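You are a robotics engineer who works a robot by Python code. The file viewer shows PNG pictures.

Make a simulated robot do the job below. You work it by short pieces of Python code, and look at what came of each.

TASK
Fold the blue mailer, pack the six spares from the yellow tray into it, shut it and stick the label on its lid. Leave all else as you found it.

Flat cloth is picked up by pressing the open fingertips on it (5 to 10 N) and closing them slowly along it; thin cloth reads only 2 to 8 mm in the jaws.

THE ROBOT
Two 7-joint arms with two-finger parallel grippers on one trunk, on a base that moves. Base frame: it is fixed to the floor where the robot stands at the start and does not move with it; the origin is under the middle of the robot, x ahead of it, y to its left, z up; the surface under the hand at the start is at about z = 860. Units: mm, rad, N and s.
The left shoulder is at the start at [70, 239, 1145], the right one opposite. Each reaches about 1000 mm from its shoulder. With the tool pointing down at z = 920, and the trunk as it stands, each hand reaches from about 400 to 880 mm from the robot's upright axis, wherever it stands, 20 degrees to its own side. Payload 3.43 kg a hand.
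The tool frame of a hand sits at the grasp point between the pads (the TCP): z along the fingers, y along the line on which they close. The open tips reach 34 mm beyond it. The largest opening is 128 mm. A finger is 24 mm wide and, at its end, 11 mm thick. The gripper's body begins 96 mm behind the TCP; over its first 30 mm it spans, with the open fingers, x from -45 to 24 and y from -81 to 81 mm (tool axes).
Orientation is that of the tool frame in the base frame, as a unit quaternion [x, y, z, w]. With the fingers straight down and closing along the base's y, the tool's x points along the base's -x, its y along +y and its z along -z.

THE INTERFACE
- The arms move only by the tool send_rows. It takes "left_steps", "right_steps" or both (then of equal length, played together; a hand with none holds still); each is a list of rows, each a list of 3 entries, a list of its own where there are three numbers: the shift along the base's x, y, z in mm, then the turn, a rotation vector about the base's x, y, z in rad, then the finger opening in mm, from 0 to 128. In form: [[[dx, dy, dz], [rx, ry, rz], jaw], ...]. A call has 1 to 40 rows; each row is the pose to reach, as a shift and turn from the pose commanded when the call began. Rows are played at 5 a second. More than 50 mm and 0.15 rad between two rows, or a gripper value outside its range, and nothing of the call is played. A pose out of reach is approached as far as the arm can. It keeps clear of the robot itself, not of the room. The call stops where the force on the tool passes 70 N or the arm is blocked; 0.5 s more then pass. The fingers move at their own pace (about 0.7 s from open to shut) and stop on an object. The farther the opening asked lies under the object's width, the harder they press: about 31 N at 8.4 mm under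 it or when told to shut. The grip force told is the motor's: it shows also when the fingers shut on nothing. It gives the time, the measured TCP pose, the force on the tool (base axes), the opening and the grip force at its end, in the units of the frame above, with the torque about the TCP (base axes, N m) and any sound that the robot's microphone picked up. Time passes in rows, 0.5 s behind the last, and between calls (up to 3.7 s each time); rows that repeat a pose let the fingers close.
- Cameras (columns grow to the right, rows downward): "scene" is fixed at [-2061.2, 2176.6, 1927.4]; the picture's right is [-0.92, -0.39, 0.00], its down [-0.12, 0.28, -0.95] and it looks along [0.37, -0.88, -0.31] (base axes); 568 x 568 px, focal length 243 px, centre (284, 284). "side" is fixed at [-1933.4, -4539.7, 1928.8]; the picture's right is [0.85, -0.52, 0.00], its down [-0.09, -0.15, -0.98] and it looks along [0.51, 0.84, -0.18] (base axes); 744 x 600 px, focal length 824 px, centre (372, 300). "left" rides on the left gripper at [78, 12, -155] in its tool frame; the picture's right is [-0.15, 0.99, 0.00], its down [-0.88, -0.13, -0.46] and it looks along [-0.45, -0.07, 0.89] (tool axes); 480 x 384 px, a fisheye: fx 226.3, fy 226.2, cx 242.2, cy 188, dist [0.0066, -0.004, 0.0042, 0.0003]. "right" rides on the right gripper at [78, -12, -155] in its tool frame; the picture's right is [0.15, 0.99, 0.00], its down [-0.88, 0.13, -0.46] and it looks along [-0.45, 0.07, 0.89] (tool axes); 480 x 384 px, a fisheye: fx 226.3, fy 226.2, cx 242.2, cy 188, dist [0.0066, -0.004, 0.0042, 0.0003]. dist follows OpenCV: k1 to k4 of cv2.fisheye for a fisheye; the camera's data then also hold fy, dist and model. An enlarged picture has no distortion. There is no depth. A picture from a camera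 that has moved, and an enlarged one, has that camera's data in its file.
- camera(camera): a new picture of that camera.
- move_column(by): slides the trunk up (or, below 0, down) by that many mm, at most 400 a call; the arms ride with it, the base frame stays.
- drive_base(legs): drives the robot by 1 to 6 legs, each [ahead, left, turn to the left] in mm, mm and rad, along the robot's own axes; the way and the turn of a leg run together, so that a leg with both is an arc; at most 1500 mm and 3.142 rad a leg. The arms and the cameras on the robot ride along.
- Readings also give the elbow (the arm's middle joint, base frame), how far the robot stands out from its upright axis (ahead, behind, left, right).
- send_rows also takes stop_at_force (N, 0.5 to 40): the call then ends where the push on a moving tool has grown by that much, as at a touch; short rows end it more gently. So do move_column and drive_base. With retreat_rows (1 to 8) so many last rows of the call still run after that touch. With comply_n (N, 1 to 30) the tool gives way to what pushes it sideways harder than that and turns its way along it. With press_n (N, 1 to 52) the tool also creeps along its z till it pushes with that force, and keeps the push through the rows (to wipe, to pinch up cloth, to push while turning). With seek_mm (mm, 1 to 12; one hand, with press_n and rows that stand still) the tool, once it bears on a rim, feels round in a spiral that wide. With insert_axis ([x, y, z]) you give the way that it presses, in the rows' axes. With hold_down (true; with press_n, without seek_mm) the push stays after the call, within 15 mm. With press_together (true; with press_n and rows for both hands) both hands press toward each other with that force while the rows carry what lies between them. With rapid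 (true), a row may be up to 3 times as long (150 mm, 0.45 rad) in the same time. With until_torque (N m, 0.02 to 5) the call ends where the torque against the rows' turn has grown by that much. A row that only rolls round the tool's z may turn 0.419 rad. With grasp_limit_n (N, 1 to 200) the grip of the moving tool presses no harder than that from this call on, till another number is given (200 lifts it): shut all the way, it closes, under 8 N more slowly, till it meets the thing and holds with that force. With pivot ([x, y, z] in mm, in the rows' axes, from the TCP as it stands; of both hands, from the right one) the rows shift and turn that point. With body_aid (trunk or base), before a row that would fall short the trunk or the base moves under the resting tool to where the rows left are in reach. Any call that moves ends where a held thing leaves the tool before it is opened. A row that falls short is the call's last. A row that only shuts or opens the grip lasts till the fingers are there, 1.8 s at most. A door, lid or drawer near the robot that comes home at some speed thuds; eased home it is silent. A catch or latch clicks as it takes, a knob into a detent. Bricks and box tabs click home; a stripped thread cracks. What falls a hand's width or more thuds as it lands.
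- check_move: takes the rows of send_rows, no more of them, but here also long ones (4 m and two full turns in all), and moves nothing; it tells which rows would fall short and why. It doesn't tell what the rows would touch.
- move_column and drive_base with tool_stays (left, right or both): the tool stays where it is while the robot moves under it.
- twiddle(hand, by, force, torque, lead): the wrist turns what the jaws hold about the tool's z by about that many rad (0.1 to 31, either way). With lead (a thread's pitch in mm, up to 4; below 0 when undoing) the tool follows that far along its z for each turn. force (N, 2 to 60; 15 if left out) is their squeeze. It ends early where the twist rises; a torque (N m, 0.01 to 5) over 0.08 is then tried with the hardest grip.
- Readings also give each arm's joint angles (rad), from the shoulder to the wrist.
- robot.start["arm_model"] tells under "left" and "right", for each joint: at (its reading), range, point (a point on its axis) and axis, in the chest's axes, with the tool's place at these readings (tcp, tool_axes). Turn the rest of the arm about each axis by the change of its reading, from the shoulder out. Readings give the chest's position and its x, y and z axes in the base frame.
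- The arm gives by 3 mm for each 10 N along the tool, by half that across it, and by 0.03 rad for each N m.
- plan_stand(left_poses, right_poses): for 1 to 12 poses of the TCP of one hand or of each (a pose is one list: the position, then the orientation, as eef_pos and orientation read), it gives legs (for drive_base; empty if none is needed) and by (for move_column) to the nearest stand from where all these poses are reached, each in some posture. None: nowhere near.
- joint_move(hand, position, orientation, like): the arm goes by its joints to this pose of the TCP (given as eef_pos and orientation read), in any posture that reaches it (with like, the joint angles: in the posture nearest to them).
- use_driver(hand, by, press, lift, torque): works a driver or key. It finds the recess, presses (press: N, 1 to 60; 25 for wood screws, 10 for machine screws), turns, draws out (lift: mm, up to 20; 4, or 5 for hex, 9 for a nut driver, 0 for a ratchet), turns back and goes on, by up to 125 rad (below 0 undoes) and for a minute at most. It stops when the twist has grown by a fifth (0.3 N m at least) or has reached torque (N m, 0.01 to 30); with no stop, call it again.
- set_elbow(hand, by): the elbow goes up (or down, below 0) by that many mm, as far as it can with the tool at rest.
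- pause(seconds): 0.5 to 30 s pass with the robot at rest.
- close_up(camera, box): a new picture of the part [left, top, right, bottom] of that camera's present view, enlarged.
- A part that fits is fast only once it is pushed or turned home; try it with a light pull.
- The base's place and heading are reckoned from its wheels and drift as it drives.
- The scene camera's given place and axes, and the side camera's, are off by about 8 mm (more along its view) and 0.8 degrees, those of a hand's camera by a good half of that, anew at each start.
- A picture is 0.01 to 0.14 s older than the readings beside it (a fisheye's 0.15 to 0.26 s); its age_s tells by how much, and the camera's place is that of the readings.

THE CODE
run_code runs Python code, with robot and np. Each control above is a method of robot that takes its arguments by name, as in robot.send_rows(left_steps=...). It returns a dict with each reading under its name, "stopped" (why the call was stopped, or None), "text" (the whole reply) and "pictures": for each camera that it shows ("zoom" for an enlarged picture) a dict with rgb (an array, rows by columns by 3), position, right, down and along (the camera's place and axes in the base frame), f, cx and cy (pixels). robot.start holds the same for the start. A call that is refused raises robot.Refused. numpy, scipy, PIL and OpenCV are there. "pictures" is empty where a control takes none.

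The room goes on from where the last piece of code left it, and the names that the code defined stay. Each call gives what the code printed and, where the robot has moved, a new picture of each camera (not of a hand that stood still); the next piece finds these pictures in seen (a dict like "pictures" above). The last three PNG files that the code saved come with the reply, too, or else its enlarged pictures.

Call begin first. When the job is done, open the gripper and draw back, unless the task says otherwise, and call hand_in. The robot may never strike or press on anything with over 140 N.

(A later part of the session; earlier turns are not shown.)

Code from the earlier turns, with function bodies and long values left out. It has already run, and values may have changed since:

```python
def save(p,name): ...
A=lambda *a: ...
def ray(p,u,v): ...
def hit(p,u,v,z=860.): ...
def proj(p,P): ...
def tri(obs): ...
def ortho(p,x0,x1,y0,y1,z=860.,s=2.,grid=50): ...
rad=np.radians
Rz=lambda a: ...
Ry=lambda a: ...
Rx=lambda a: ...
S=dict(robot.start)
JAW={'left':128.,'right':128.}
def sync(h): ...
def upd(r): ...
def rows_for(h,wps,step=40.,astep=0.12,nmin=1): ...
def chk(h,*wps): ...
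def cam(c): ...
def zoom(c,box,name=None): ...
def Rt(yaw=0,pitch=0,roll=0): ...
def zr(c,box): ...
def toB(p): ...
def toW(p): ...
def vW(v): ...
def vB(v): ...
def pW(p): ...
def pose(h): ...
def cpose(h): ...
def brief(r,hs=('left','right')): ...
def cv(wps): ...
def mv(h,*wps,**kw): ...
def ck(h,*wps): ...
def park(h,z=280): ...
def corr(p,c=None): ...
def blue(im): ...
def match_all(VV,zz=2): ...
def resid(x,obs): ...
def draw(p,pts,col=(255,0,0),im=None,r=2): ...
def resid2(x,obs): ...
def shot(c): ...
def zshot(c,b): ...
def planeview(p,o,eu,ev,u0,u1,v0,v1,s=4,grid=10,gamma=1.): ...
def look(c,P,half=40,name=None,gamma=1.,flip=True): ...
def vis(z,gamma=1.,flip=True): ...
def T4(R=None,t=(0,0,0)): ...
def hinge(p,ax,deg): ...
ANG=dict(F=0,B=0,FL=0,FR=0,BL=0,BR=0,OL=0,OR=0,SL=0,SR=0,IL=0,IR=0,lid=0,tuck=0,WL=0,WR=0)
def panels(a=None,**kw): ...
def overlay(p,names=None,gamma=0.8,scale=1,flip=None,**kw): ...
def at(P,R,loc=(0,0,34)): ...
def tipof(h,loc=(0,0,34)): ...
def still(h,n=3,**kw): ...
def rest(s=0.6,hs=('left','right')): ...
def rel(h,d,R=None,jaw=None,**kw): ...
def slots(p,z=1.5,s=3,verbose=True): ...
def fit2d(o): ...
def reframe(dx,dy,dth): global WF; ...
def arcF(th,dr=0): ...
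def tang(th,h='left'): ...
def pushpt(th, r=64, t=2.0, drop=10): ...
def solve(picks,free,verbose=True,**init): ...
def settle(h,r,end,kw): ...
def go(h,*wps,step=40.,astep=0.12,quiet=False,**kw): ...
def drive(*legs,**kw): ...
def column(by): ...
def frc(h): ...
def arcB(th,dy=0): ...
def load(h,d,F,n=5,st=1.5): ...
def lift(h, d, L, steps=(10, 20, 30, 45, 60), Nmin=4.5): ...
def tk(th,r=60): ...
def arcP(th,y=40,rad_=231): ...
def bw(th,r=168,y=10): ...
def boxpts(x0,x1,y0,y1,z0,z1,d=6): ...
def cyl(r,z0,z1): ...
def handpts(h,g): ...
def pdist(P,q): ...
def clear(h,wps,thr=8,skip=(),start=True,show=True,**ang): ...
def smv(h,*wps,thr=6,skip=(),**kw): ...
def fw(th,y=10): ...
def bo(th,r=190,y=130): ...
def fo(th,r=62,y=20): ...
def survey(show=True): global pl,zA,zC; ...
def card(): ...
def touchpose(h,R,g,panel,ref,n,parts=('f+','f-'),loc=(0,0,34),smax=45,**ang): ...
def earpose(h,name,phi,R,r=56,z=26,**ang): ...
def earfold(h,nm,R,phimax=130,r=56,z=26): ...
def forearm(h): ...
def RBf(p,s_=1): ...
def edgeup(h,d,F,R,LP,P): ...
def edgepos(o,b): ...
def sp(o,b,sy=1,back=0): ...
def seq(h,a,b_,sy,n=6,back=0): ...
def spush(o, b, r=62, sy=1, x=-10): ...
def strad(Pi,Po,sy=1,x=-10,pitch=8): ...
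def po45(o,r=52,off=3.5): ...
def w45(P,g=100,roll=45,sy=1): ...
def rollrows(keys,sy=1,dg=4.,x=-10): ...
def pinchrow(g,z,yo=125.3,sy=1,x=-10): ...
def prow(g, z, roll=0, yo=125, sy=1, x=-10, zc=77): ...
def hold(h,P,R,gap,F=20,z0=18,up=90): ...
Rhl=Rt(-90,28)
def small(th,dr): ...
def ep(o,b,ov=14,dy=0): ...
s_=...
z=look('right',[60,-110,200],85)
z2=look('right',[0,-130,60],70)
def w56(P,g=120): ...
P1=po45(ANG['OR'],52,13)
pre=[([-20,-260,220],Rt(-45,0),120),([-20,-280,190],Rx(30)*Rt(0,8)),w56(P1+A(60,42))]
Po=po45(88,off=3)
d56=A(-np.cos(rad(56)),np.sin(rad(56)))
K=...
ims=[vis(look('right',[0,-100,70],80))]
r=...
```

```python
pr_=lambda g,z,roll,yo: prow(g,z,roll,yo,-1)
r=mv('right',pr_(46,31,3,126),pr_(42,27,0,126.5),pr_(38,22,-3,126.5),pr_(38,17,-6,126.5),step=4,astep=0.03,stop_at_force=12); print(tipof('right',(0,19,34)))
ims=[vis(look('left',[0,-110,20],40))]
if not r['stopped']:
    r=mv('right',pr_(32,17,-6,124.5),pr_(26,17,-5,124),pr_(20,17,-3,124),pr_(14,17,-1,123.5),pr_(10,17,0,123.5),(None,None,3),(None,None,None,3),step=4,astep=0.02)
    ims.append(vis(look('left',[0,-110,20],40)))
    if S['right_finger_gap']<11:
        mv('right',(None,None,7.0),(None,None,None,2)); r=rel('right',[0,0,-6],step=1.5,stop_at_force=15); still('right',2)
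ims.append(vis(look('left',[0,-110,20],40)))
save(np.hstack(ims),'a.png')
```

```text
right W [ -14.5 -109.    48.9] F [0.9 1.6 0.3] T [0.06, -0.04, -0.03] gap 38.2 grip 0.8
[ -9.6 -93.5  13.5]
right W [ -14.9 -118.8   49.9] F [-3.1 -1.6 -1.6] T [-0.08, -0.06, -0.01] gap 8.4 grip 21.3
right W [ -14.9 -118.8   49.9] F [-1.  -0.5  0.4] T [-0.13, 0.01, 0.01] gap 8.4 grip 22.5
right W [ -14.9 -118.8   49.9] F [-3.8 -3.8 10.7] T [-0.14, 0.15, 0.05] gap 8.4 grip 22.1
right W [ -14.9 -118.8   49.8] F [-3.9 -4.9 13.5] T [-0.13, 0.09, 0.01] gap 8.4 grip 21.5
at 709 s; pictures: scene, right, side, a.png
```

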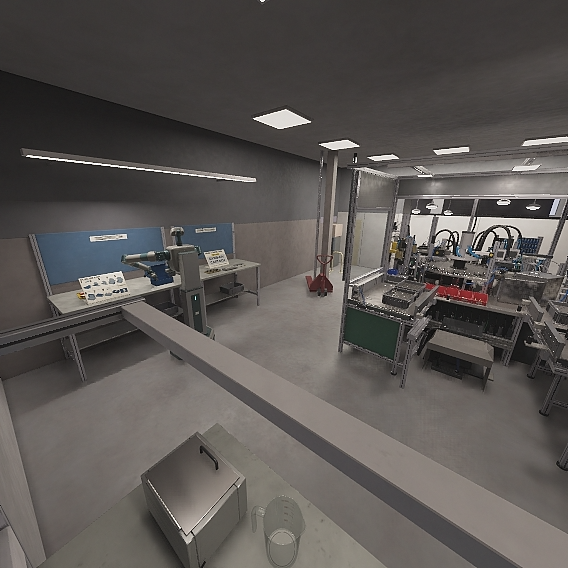

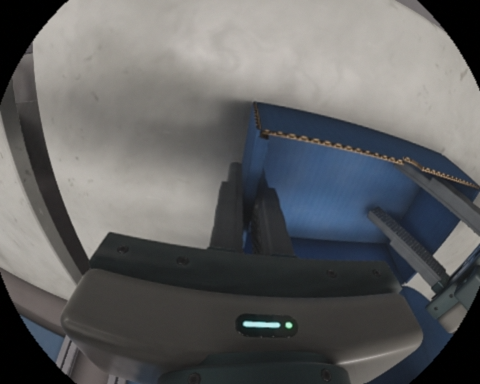

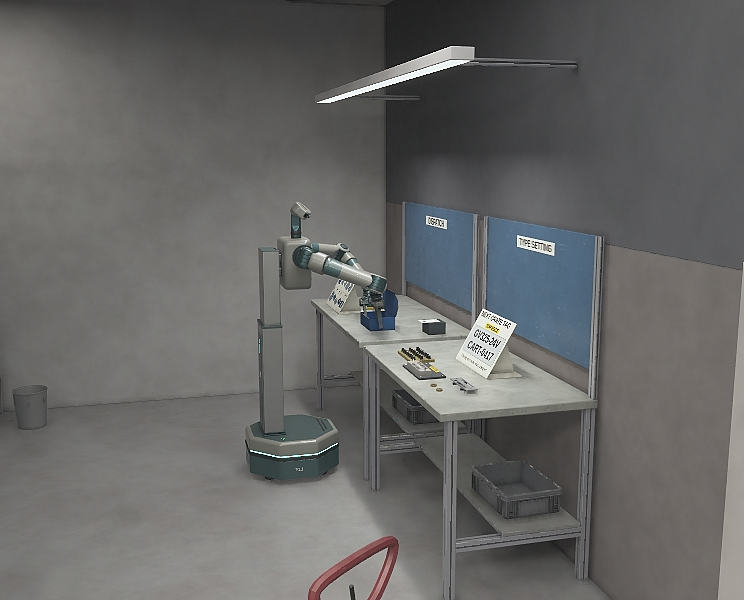

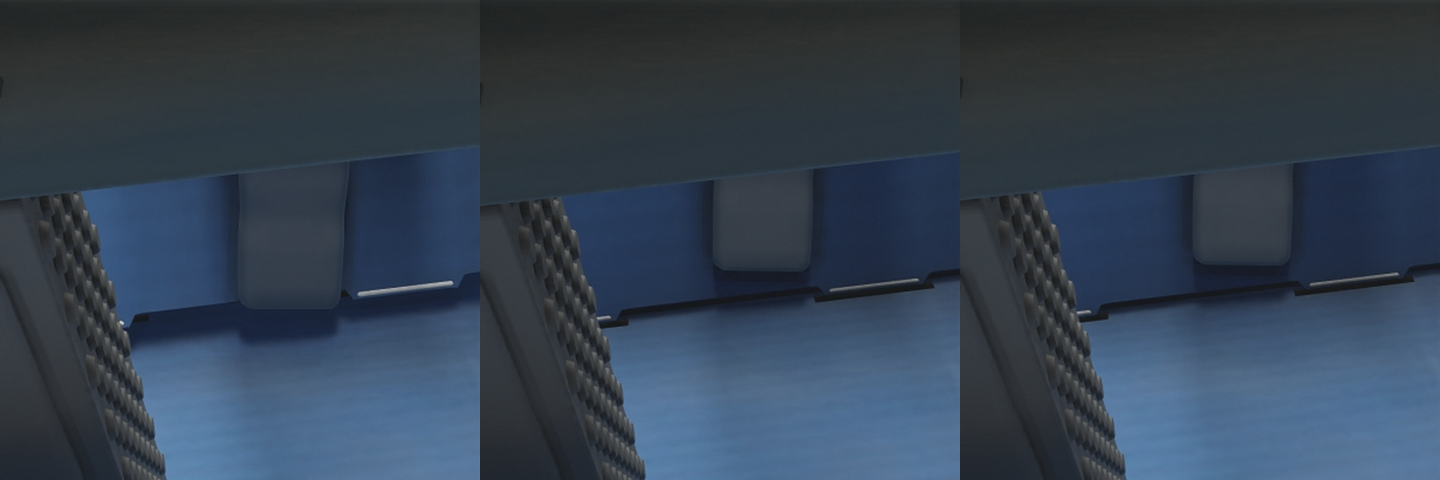

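```python
ims=[]
r=mv('right',(None,None,9.3),(None,None,None,3)); ims.append(vis(look('left',[0,-110,20],40)))
if 'click' not in r['text']:
    r=rel('right',[0,0,-3],step=1.5,stop_at_force=15); still('right',2); ims.append(vis(look('left',[0,-110,20],40)))
save(np.hstack(ims),'a.png')
```

```text
right W [ -13.5 -118.8   45.7] F [-0.6 -1.7  2. ] T [0.0, 0.06, 0.0] gap 10.9 grip 3.7
right W [ -14.5 -118.9   41.2] F [-0.4 -1.9  5.1] T [-0.08, -0.0, -0.02] gap 10.8 grip 3.3
right W [ -14.5 -118.9   40.9] F [ 0.8 -2.7  4.8] T [0.0, 0.0, -0.03] gap 11.0 grip 3.3
at 712 s; pictures: scene, right, side, a.png
```

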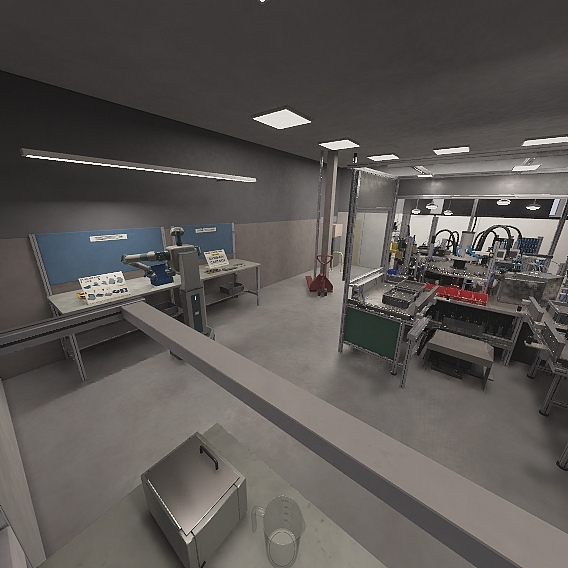

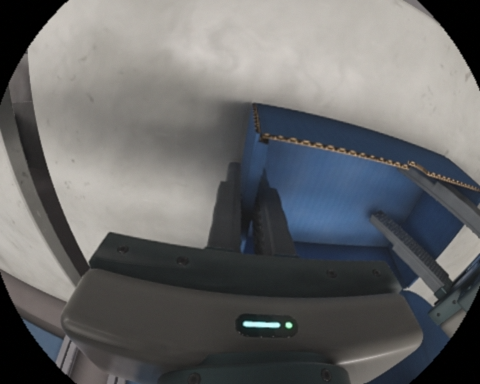

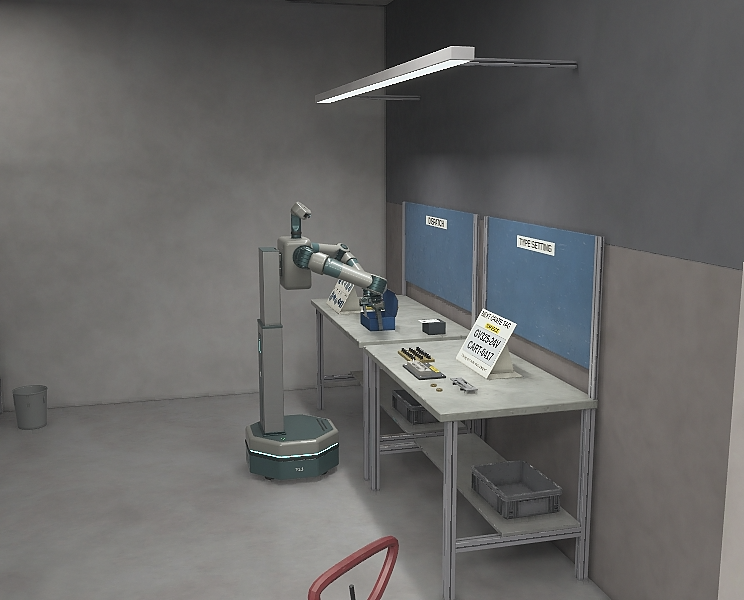

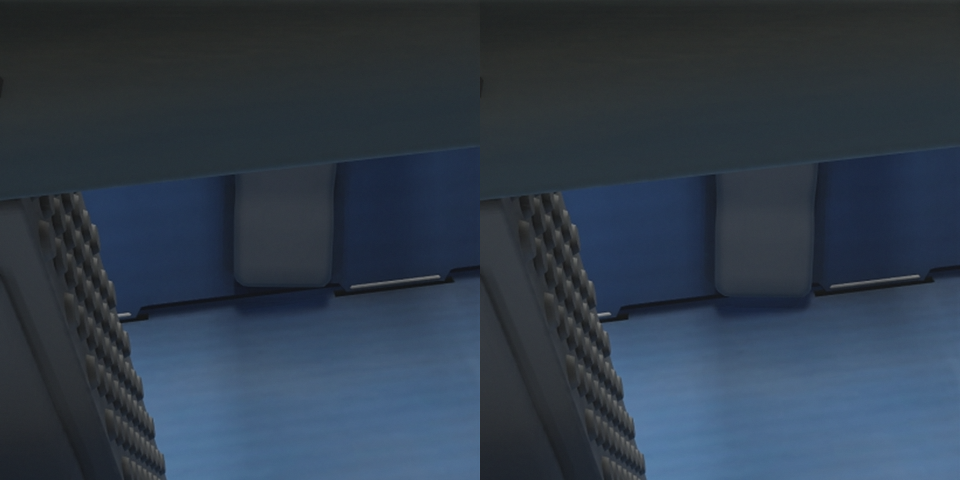

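```python
ims=[]
rel('right',[0,0,16],step=3); 
r=mv('right',(None,None,6.2),(None,None,None,3)); ims.append(vis(look('left',[0,-110,20],40)))
r=rel('right',[0,0,-12],step=1.5,stop_at_force=25); still('right',2); ims.append(vis(look('left',[0,-110,20],40)))
save(np.hstack(ims),'a.png')
```

```text
right W [ -13.7 -118.7   57.3] F [ 0.5 -0.1 -3.9] T [0.0, -0.04, -0.07] gap 10.9 grip 3.0
right W [ -14.3 -118.7   57.7] F [-1.1 -2.6 -2.9] T [-0.02, -0.01, 0.02] gap 8.8 grip 10.6
right W [ -13.7 -119.1   54.1] F [-0.5 -5.5 16.6] T [-0.11, -0.0, -0.04] gap 9.1 grip 11.5
right W [ -13.7 -119.1   53.6] F [-1.3 -5.3 16.5] T [-0.1, -0.01, 0.01] gap 8.8 grip 11.3
at 717 s; pictures: scene, right, side, a.png
```

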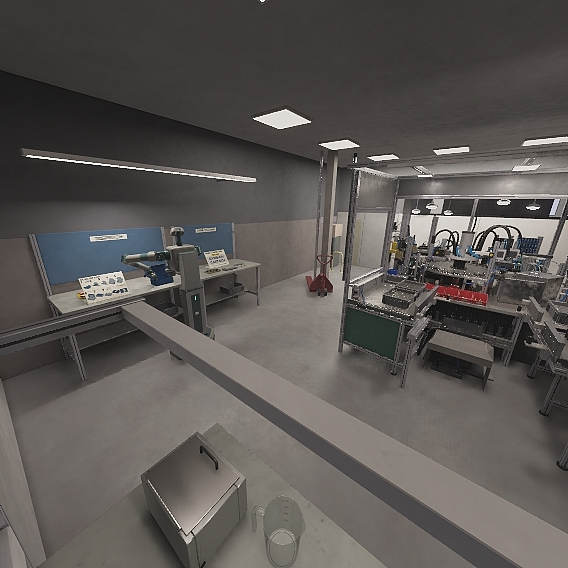

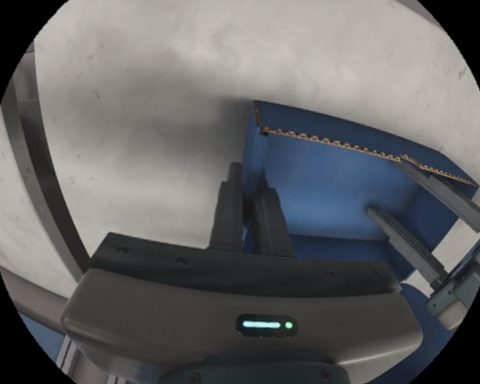

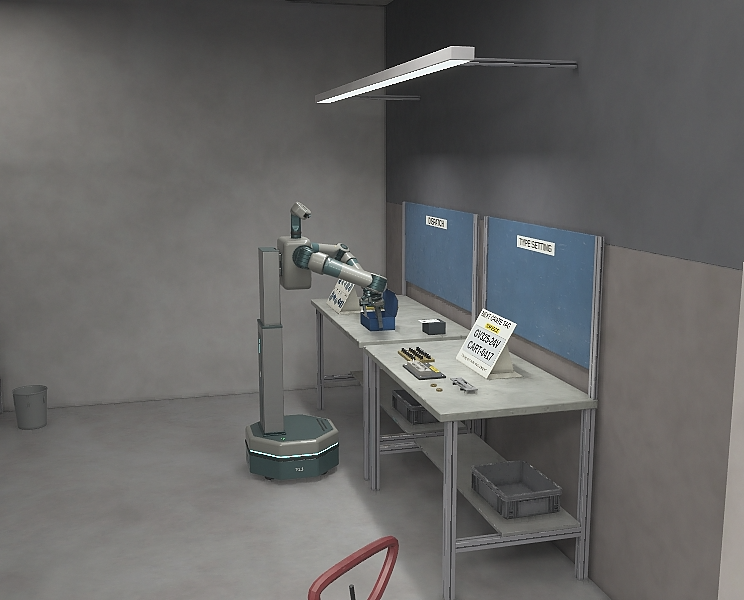

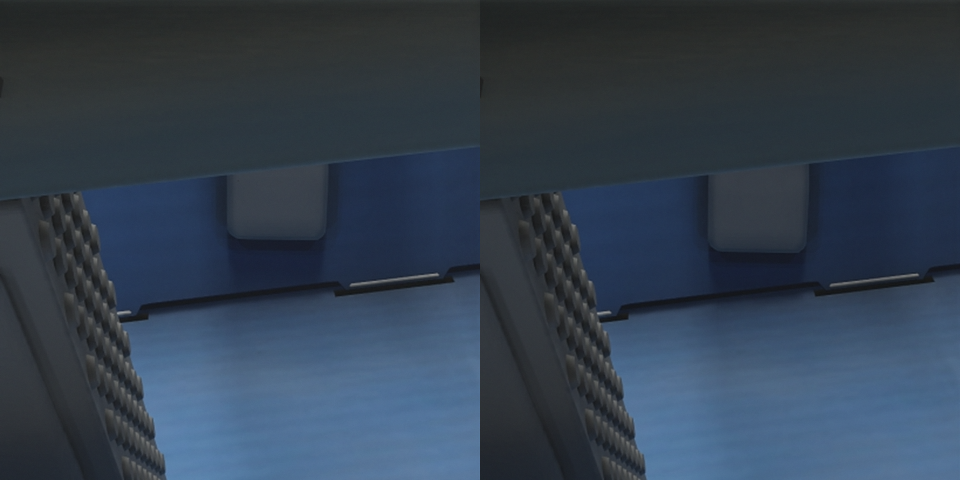

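```python
z=look('right',[-70,-119,76],22); z2=look('right',[-35,-119,76],30); z3=look('left',[45,-114,5],18)
save(np.hstack([vis(z,0.7),vis(z2,0.7),vis(z3,0.6)]),'a.png')
ps=shot('side'); u,v=proj(ps,[0,-120,50])[0]; zs=zshot('side',[u-25,v-22,u+35,v+28]); save(vis(zs,0.7,False),'b.png')
```

```text
at 717 s; pictures: a.png, b.png
```

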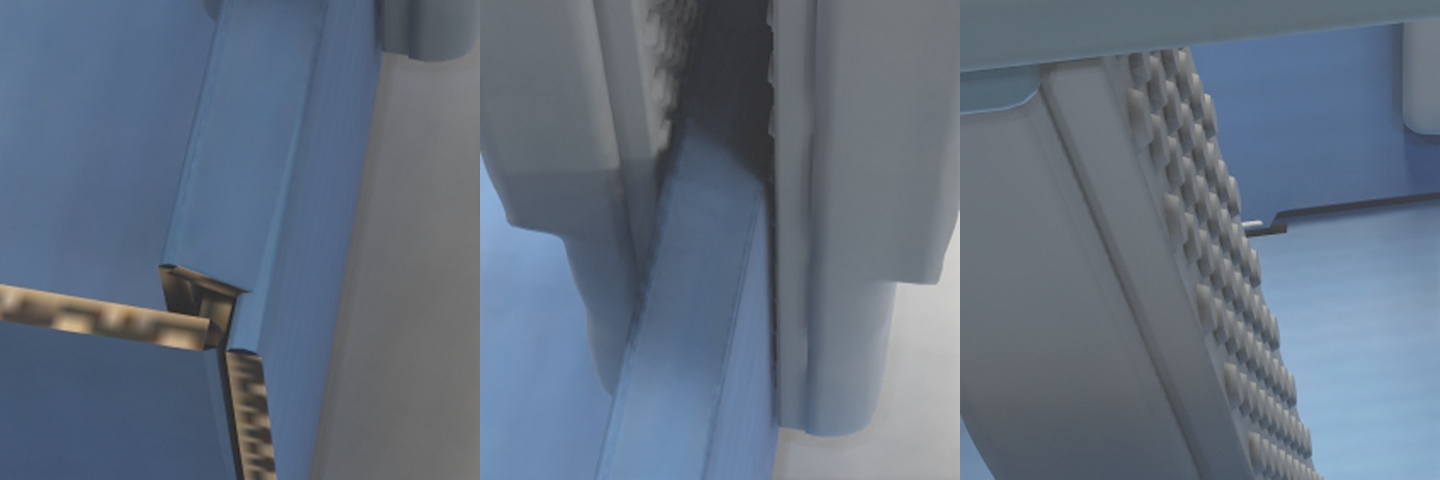

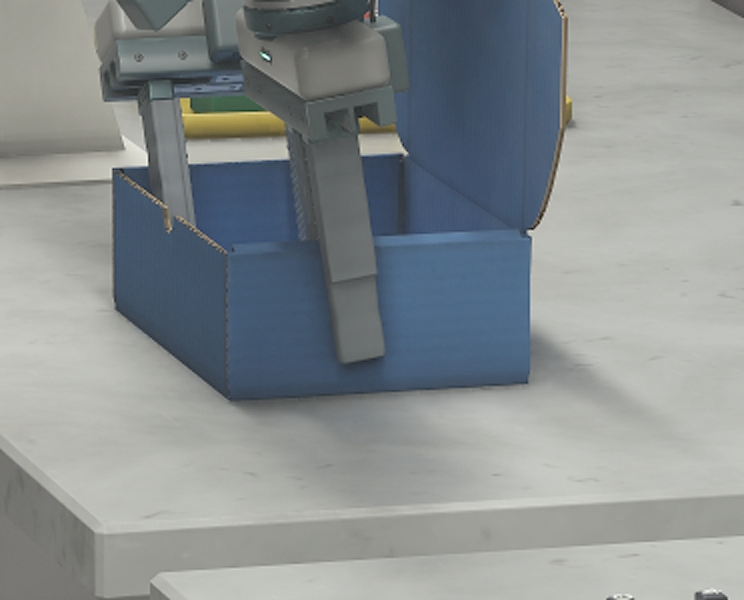

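```python
rel('right',[0,0,7],step=3); ims=[]
for roll,g,zt in ((-3,13,20),(-6,16,19.5),(-9,19.2,19.5),(-12,22.4,19.5),(-15,25.6,20)):
    w=prow(g,zt,roll,123.5,-1)
    r=mv('right',(w[0],w[1],g-5.5),(None,None,None,2),step=3,astep=0.025,stop_at_force=25)
    if r['stopped'] or 'click' in r['text']: break
ims.append(vis(look('left',[0,-110,20],40))); ims.append(vis(look('right',[-70,-119,76],22),0.7))
save(np.hstack(ims),'a.png')
```

```text
right W [ -13.6 -119.1   53.6] F [-0.5 -4.8  2.5] T [-0.07, -0.21, -0.02] gap 8.3 grip 11.0
right W [ -13.9 -118.5   53.5] F [-0.7 -5.4 -1.2] T [0.76, -0.09, 0.02] gap 9.4 grip 13.2
right W [ -13.6 -117.7   53.6] F [-1.1 -3.5  2.8] T [0.61, 0.07, 0.02] gap 13.1 grip 10.7
right W [ -13.3 -117.4   53.4] F [-1.7 -2.1  3.8] T [0.44, -0.01, -0.05] gap 16.3 grip 8.9
right W [ -13.8 -118.9   52.2] F [ 1.8 -2.7  3.2] T [0.62, -0.06, -0.02] gap 19.5 grip 9.1
right W [ -14.4 -118.    51.1] F [-0.5 -4.8  6.2] T [0.52, 0.15, -0.04] gap 22.7 grip 9.4
at 727 s; pictures: scene, right, side, a.png
```

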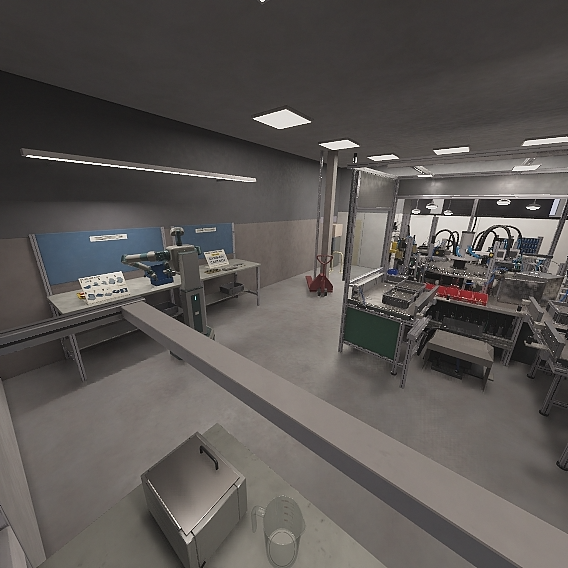

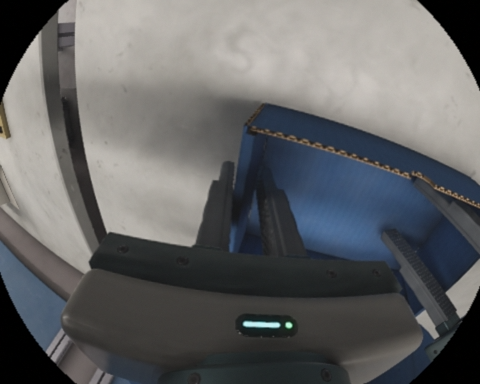

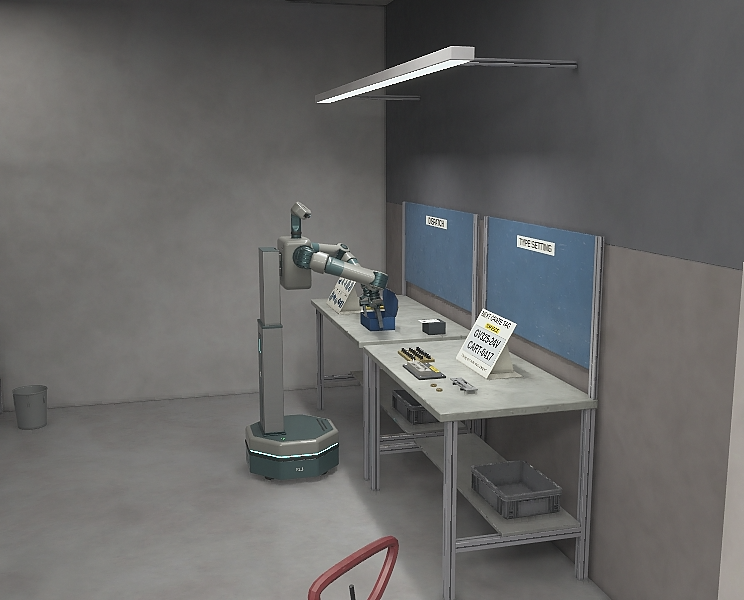

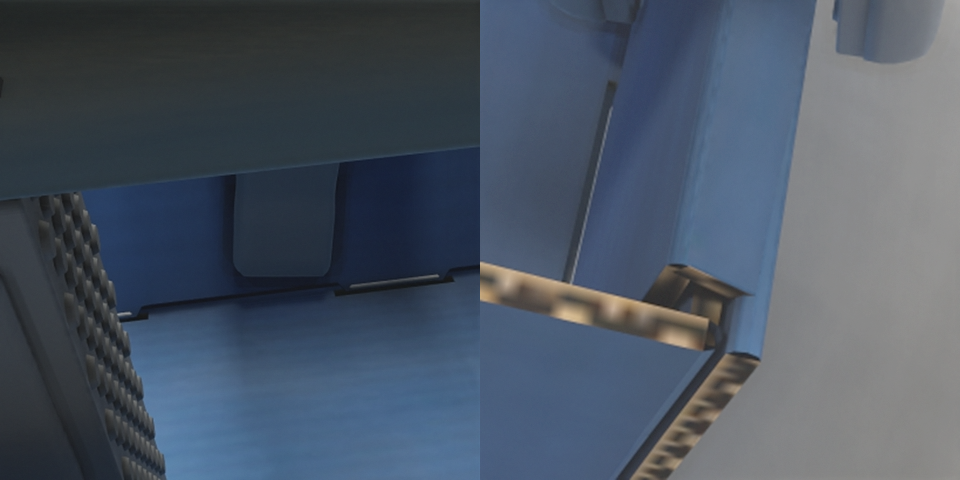

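```python
ANG.update(OR=90,SR=62,IR=118,FR=90,BR=90)
def prow2(g,x,z,roll,pitch,yo=123.5):
    R=Rx(roll)*Ry(-pitch)*Rt(0,0); y=yo+max(0,np.tan(rad(-roll)))*(77-z)
    return (at([x,-y,z],R,(0,-g/2,34)),R,g)
W1=[prow2(21,-10,21,-10,8),prow2(16,-10,23,-5,8),prow2(12.5,-10,25,-2,8)]
W2=[prow2(12.5,-8,30,-2,20),prow2(12.5,-5,36,-2,35),prow2(12.5,-3,38,-2,45)]
clear('right',W1+W2,thr=14,skip=('OR','SR','IR','FR','BR')); ck('right',*W2)
r=mv('right',*W1,step=4,astep=0.04,stop_at_force=15)
if not r['stopped']: r=mv('right',*W2,step=6,astep=0.05,stop_at_force=15)
print(tipof('right',(0,6,34)),tipof('right',(0,-6,34)))
r=mv('right',(None,None,8.5),(None,None,None,3))
save(np.hstack([vis(look('left',[0,-110,20],40)),vis(look('right',[-40,-119,60],60),0.7)]),'a.png')
```

```text
clear right {'f+/table': (13.8, 0), 'f+/base': (10.8, 0), 'f+/F': (10.7, 5), 'f-/F': (12.2, 5)}
every row is in reach
right W [ -14.3 -116.7   58.3] F [-1.  -2.9 -2.6] T [0.12, -0.06, -0.01] gap 13.1 grip 2.1
right W [ -25.8 -116.8   62. ] F [ 0.3 -0.5  0.7] T [0.08, -0.04, 0.01] gap 13.0 grip 1.5
[  -1.7 -111.6   37.8] [  -1.7 -123.6   38.2]
right W [ -26.4 -119.5   62.5] F [ 0.  -4.1  2.1] T [0.14, 0.04, 0.03] gap 9.8 grip 5.4
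at 734 s; pictures: scene, right, side, a.png
```

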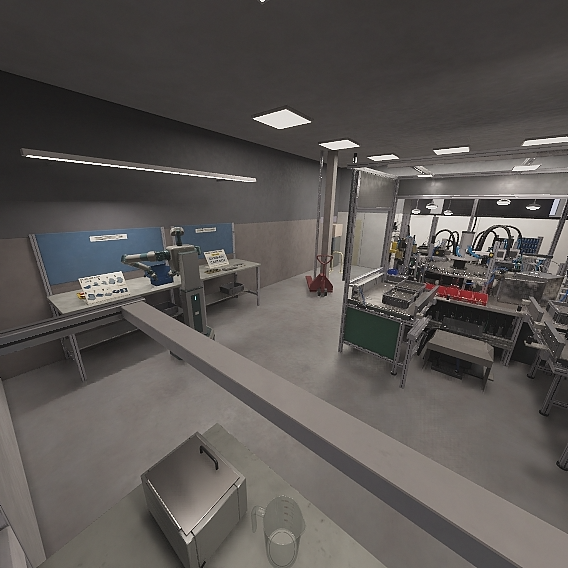

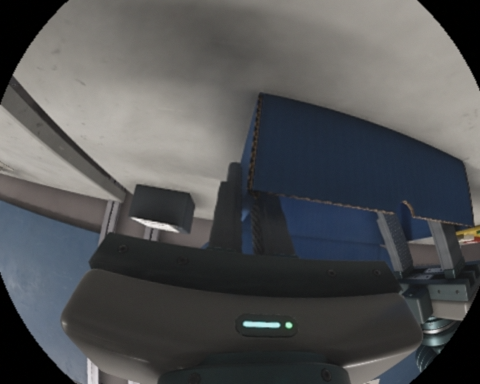

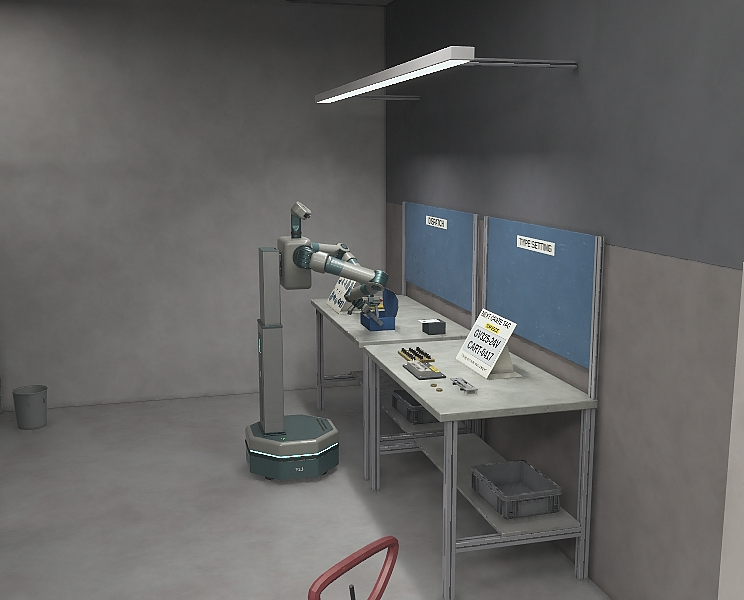

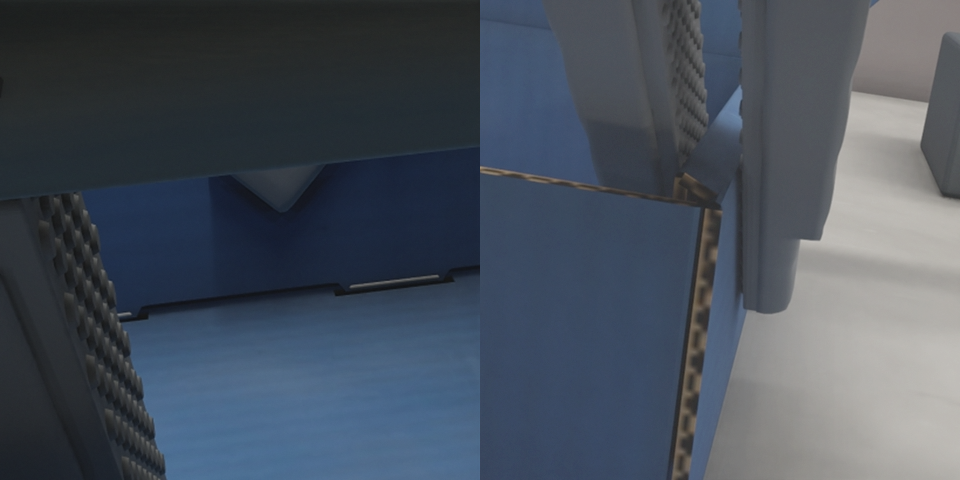

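```python
from scipy.spatial import cKDTree
def handgap(h,w):
    o='right' if h=='left' else 'left'; t,R=pose(o); X=R.apply(np.vstack(list(handpts(o,S[o+'_finger_gap']).values())))+t
    T=cKDTree(X); out={}
    for k,v in handpts(h,w[2] if len(w)>2 and w[2] is not None else JAW[h]).items(): out[k]=round(float(T.query(w[1].apply(v)+w[0])[0].min()))
    return out
rel('left',[0,8,25],quiet=True); still('left',1,quiet=True)
smv('left',(at([-20,62,45],Rhl),Rhl),(at([-22,100,105],Rhl),Rhl),(at([-25,150,130],Rhl),Rhl),([-50,190,200],Rt(-45,15),0),([-50,140,190],Rt(0,8)))
Rp=Rx(-15)*Ry(-8)*Rt(0,0)
WP=[(at([-20,0,120],Rp),Rp,0),(at([0,-114,105],Rp),Rp,0),(at([0,-114,80],Rp),Rp,0)]
clear('left',WP,thr=20); print([handgap('left',w) for w in WP]); ck('left',*WP)
```

```text
clear left {'body/tuck': (6.8, 1), 'wrist/tuck': (17.1, 1), 'f+/OR': (6.2, 2), 'f+/SR': (0.3, 2), 'f+/IR': (-0.1, 2), 'f-/OR': (1.8, 2), 'f-/SR': (-1.3, 2), 'f-/IR': (-0.1, 2), 'f+/FR': (12.5, 2), 'f+/BR': (15.1, 2), 'f-/FR': (12.5, 2), 'f-/BR': (15.1, 2)}
[{'f+': 54, 'f-': 47, 'body': 77, 'wrist': 135, 'cam': 120}, {'f+': 24, 'f-': 26, 'body': 54, 'wrist': 85, 'cam': 37}, {'f+': 8, 'f-': 10, 'body': 37, 'wrist': 63, 'cam': 23}]
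every row is in reach
at 740 s; pictures: scene, left, side
```

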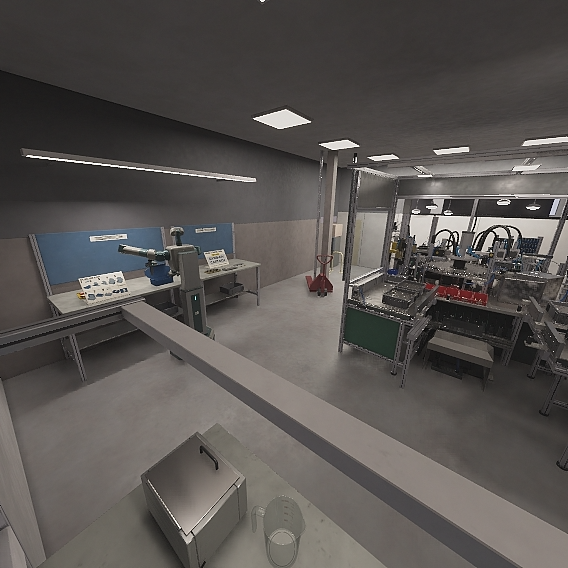

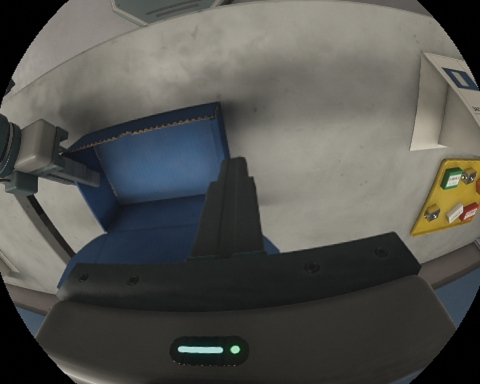

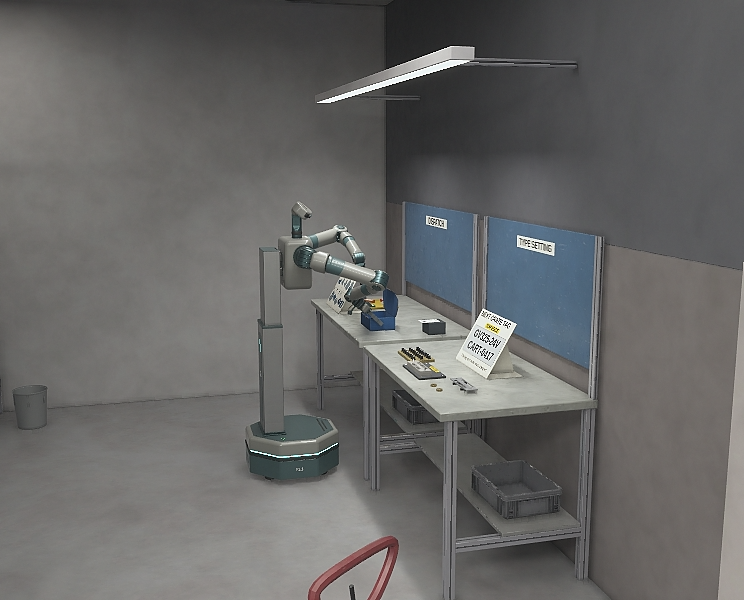

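```python
Rp=Rx(-12)*Ry(-10)*Rt(0,0)
smv('left',(at([-20,0,120],Rp),Rp,0),(at([0,-100,100],Rp),Rp),(at([5,-116,93],Rp),Rp),thr=4)
z=look('left',[0,-116,82],35); z2=look('right',[0,-116,82],35)
save(np.hstack([overlay(z,['OR','SR','IR']),overlay(z2,['OR','SR','IR'])]),'a.png'); print(tipof('left'))
```

```text
[   4.  -116.2   92.1]
at 743 s; pictures: scene, left, side, a.png
```

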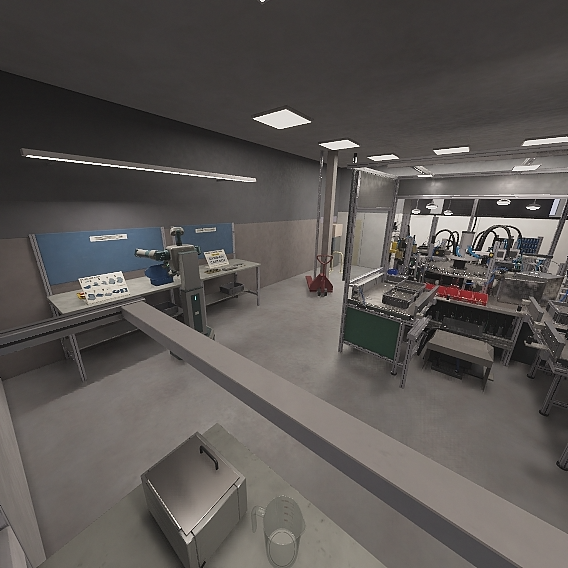

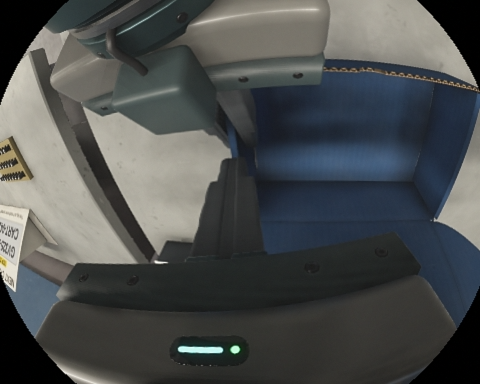

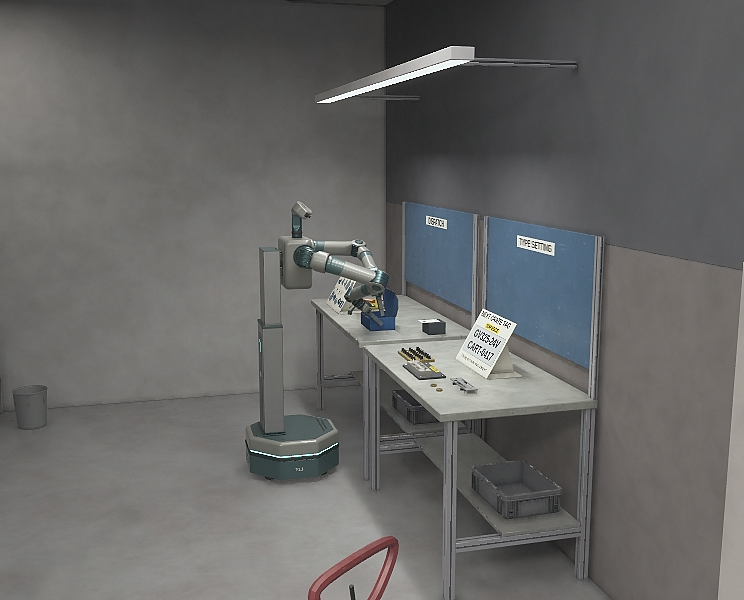

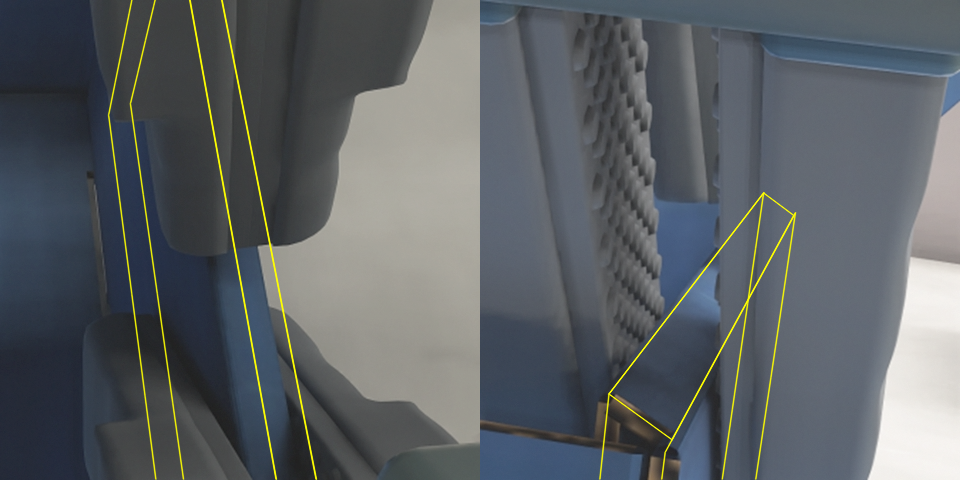

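```python
rel('left',[0,2.5,0],quiet=True)
r=rel('left',[0,0,-14],step=1.5,stop_at_force=3); print(tipof('left'))
for i in range(5):
    r=rel('left',[0,0,-3],step=1.5); print(tipof('left'))
    if 'click' in r['text'] or frc('left')[2]>33: break
brief(S,['right'])
z=look('left',[20,-114,30],45); z2=look('right',[-50,-116,78],35)
save(np.hstack([vis(z,0.7),vis(z2,0.7)]),'a.png')
```

```text
left W [  -0.5 -106.2  115.3] F [-0.   0.4  0.9] T [-0.0, 0.01, -0.02] gap 0.0 grip 24.7
STOPPED stopped in row 10 (left hand): the force on the tool changed by as much as was asked; the commanded pose now lies on the row's line, as far along as the tool got
[   5.3 -113.2   82.5]
left W [  -0.8 -106.3  115.1] F [ 0.3 -0.5  5.7] T [-0.05, 0.02, 0.02] gap 0.0 grip 24.2
[   5.1 -113.3   82.4]
left W [  -1.1 -107.4  113.9] F [ 1.6  0.9 12.8] T [-0.12, 0.04, -0.01] gap 0.0 grip 24.1
[   4.8 -114.6   81.2]
left W [  -0.7 -105.3  112.8] F [-1.3  2.2 16.9] T [-0.04, 0.17, -0.03] gap 0.0 grip 24.3
  >> heard: click, click
[   5.2 -112.5   80.1]
right W [ -25.6 -118.1   62.1] F [ 2.6 -0.6 -0.5] T [0.1, 0.05, -0.04] gap 9.7 grip 5.1
  >> heard: click, click
at 748 s; pictures: scene, left, side, a.png
```

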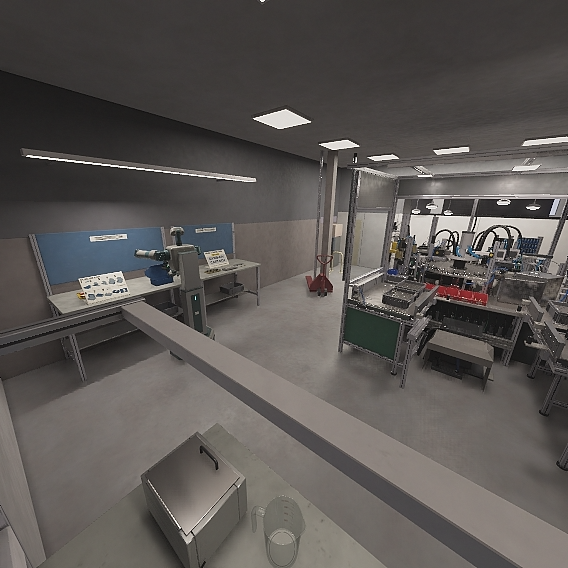

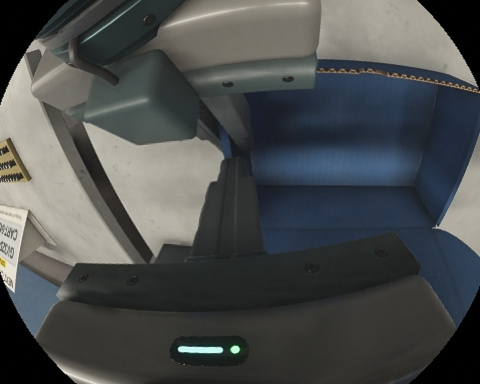

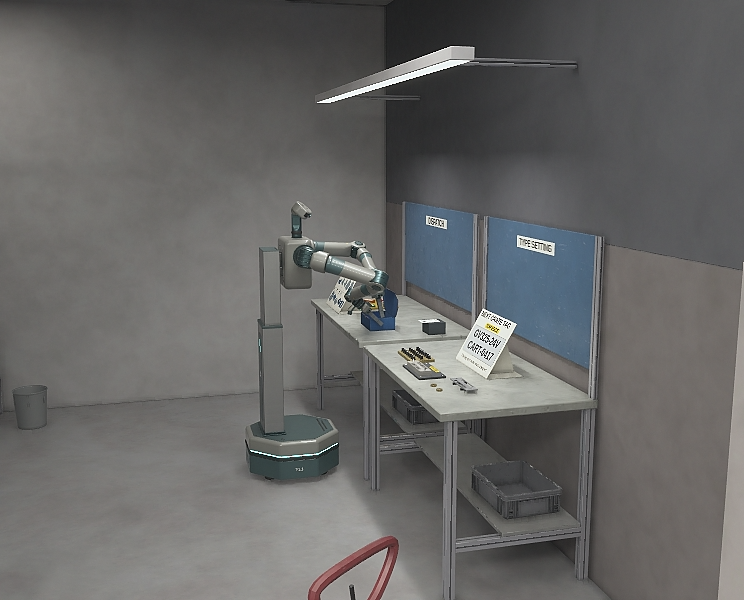

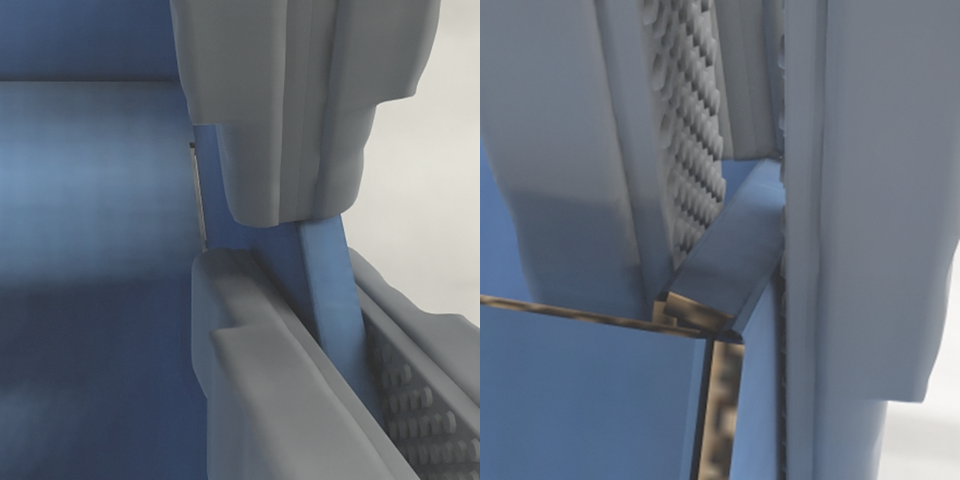

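```python
import inspect
for h in ('left','right'):
    P,R=pose(h)[:2]
    print(h, np.round(P,1), np.round(tipof(h),1) if True else '', frc(h))
print(ANG)
```

```text
left [  -0.7 -105.3  112.8] [   5.2 -112.5   80.1] [-1.3  2.2 16.9]
right [ -25.6 -118.1   62.1] [  -1.6 -118.6   38.1] [ 2.6 -0.6 -0.5]
(h, *wps, **kw)
(h, *wps, thr=6, skip=(), **kw)
(h, wps, thr=8, skip=(), start=True, show=True, **ang)
(h, P, R, gap, F=20, z0=18, up=90)
(p, names=None, gamma=0.8, scale=1, flip=None, **kw)
(picks, free, verbose=True, **init)
{'F': 89, 'B': 88, 'FL': 90, 'FR': 90, 'BL': 90, 'BR': 90, 'OL': 90, 'OR': 90, 'SL': 90, 'SR': 62, 'IL': 90, 'IR': 118, 'lid': 0.5, 'tuck': 54, 'WL': 0, 'WR': 0}
at 748 s; pictures: none, as the robot has not moved
```

```python
ANG.update(OR=90,SR=90,IR=90)
rel('left',[0,0,-1.5],quiet=True); still('left',3,quiet=True); print(frc('left'))
mv('right',(None,None,30,4),quiet=True)
p,R=cpose('right'); ax=R.apply([0,0,1])
print(ax, frc('right'),frc('left'))
mv('right',(p-ax*20+A(0,0,25),R),(p-ax*50+A(0,0,50),R),stop_at_force=5,step=10)
rel('left',[0,0,12],step=3,quiet=True); print(frc('left'))
rel('left',[-15,10,25],step=10)
```

```text
[-0.8  3.3 21.3]
[ 0.7 -0.  -0.7] [-0.2 -0.3 -0.2] [-0.8  1.8 19.4]
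right W [ -62.9 -115.8  147.5] F [ 0.7  0.5 -0.1] T [0.01, -0.02, 0.01] gap 29.8 grip 0.0
[ 0.3 -0.3 -0.2]
left W [-16.  -96.8 139.6] F [-0.4  0.3  0.4] T [0.02, 0.01, 0.0] gap 0.0 grip 24.5
at 758 s; pictures: scene, right, left, side
```

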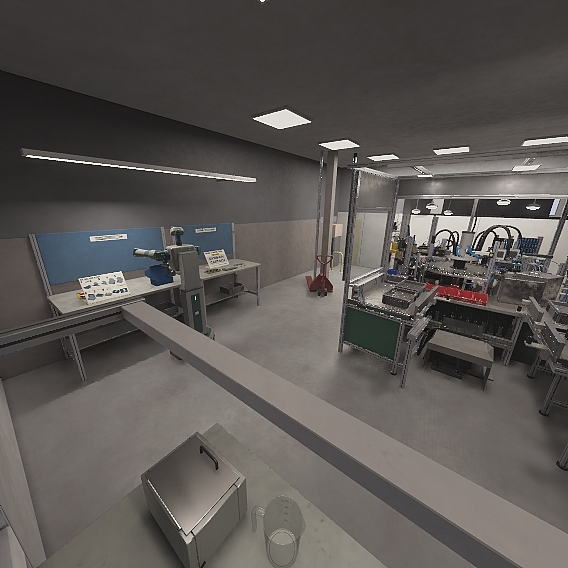

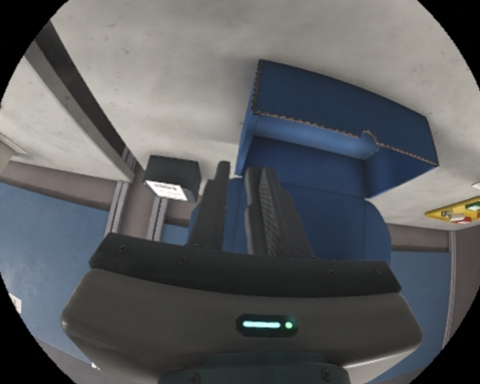

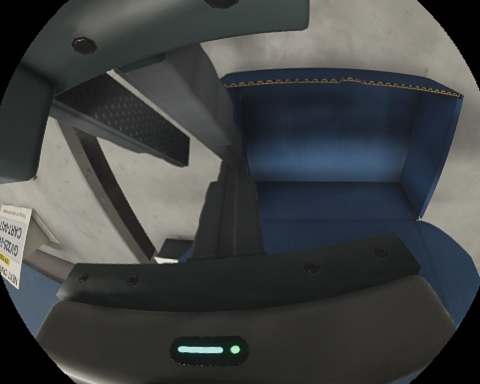

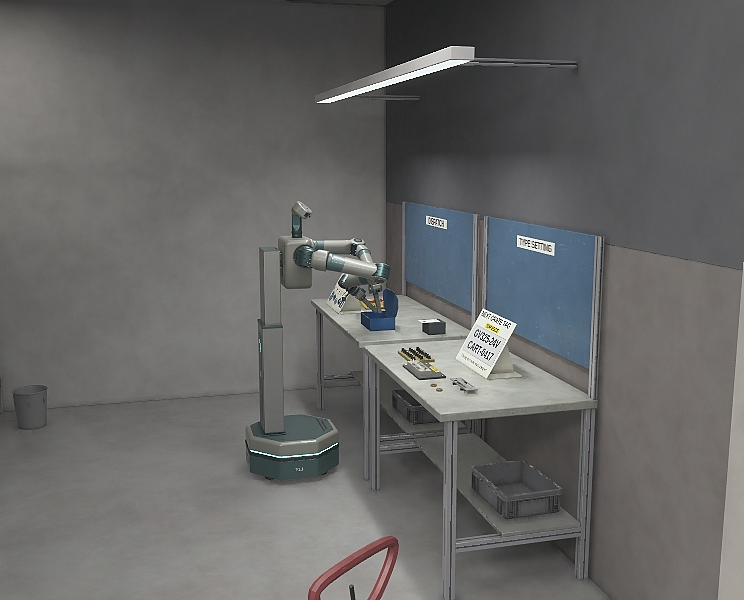

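```python
pl,Rl=cpose('left'); pr,Rr=cpose('right')
smv('right',(pr+A(-30,-60,40),Rr),(A(-130,-230,230),Rt(20,30,0),30))
smv('left',(A(-40,-40,175),Rl),(A(-70,20,200),Rt(0,5,0),100))
p=shot('left'); save(overlay(p,scale=2),'a.png')
p2=shot('right'); save(overlay(p2,scale=2),'b.png')
```

```text
right W [ -78.3 -156.9  173.3] F [-0.4  0.2 -1.2] T [-0.01, -0.0, 0.02] gap 29.8 grip 0.0
  >> right hand out of reach, approached as far as the arm can: row 2 (row 2: joint 4 at its end (1 is at the shoulder); short by 27.0 mm and 0.0 rad)
at 761 s; pictures: scene, right, left, side, a.png, b.png
```

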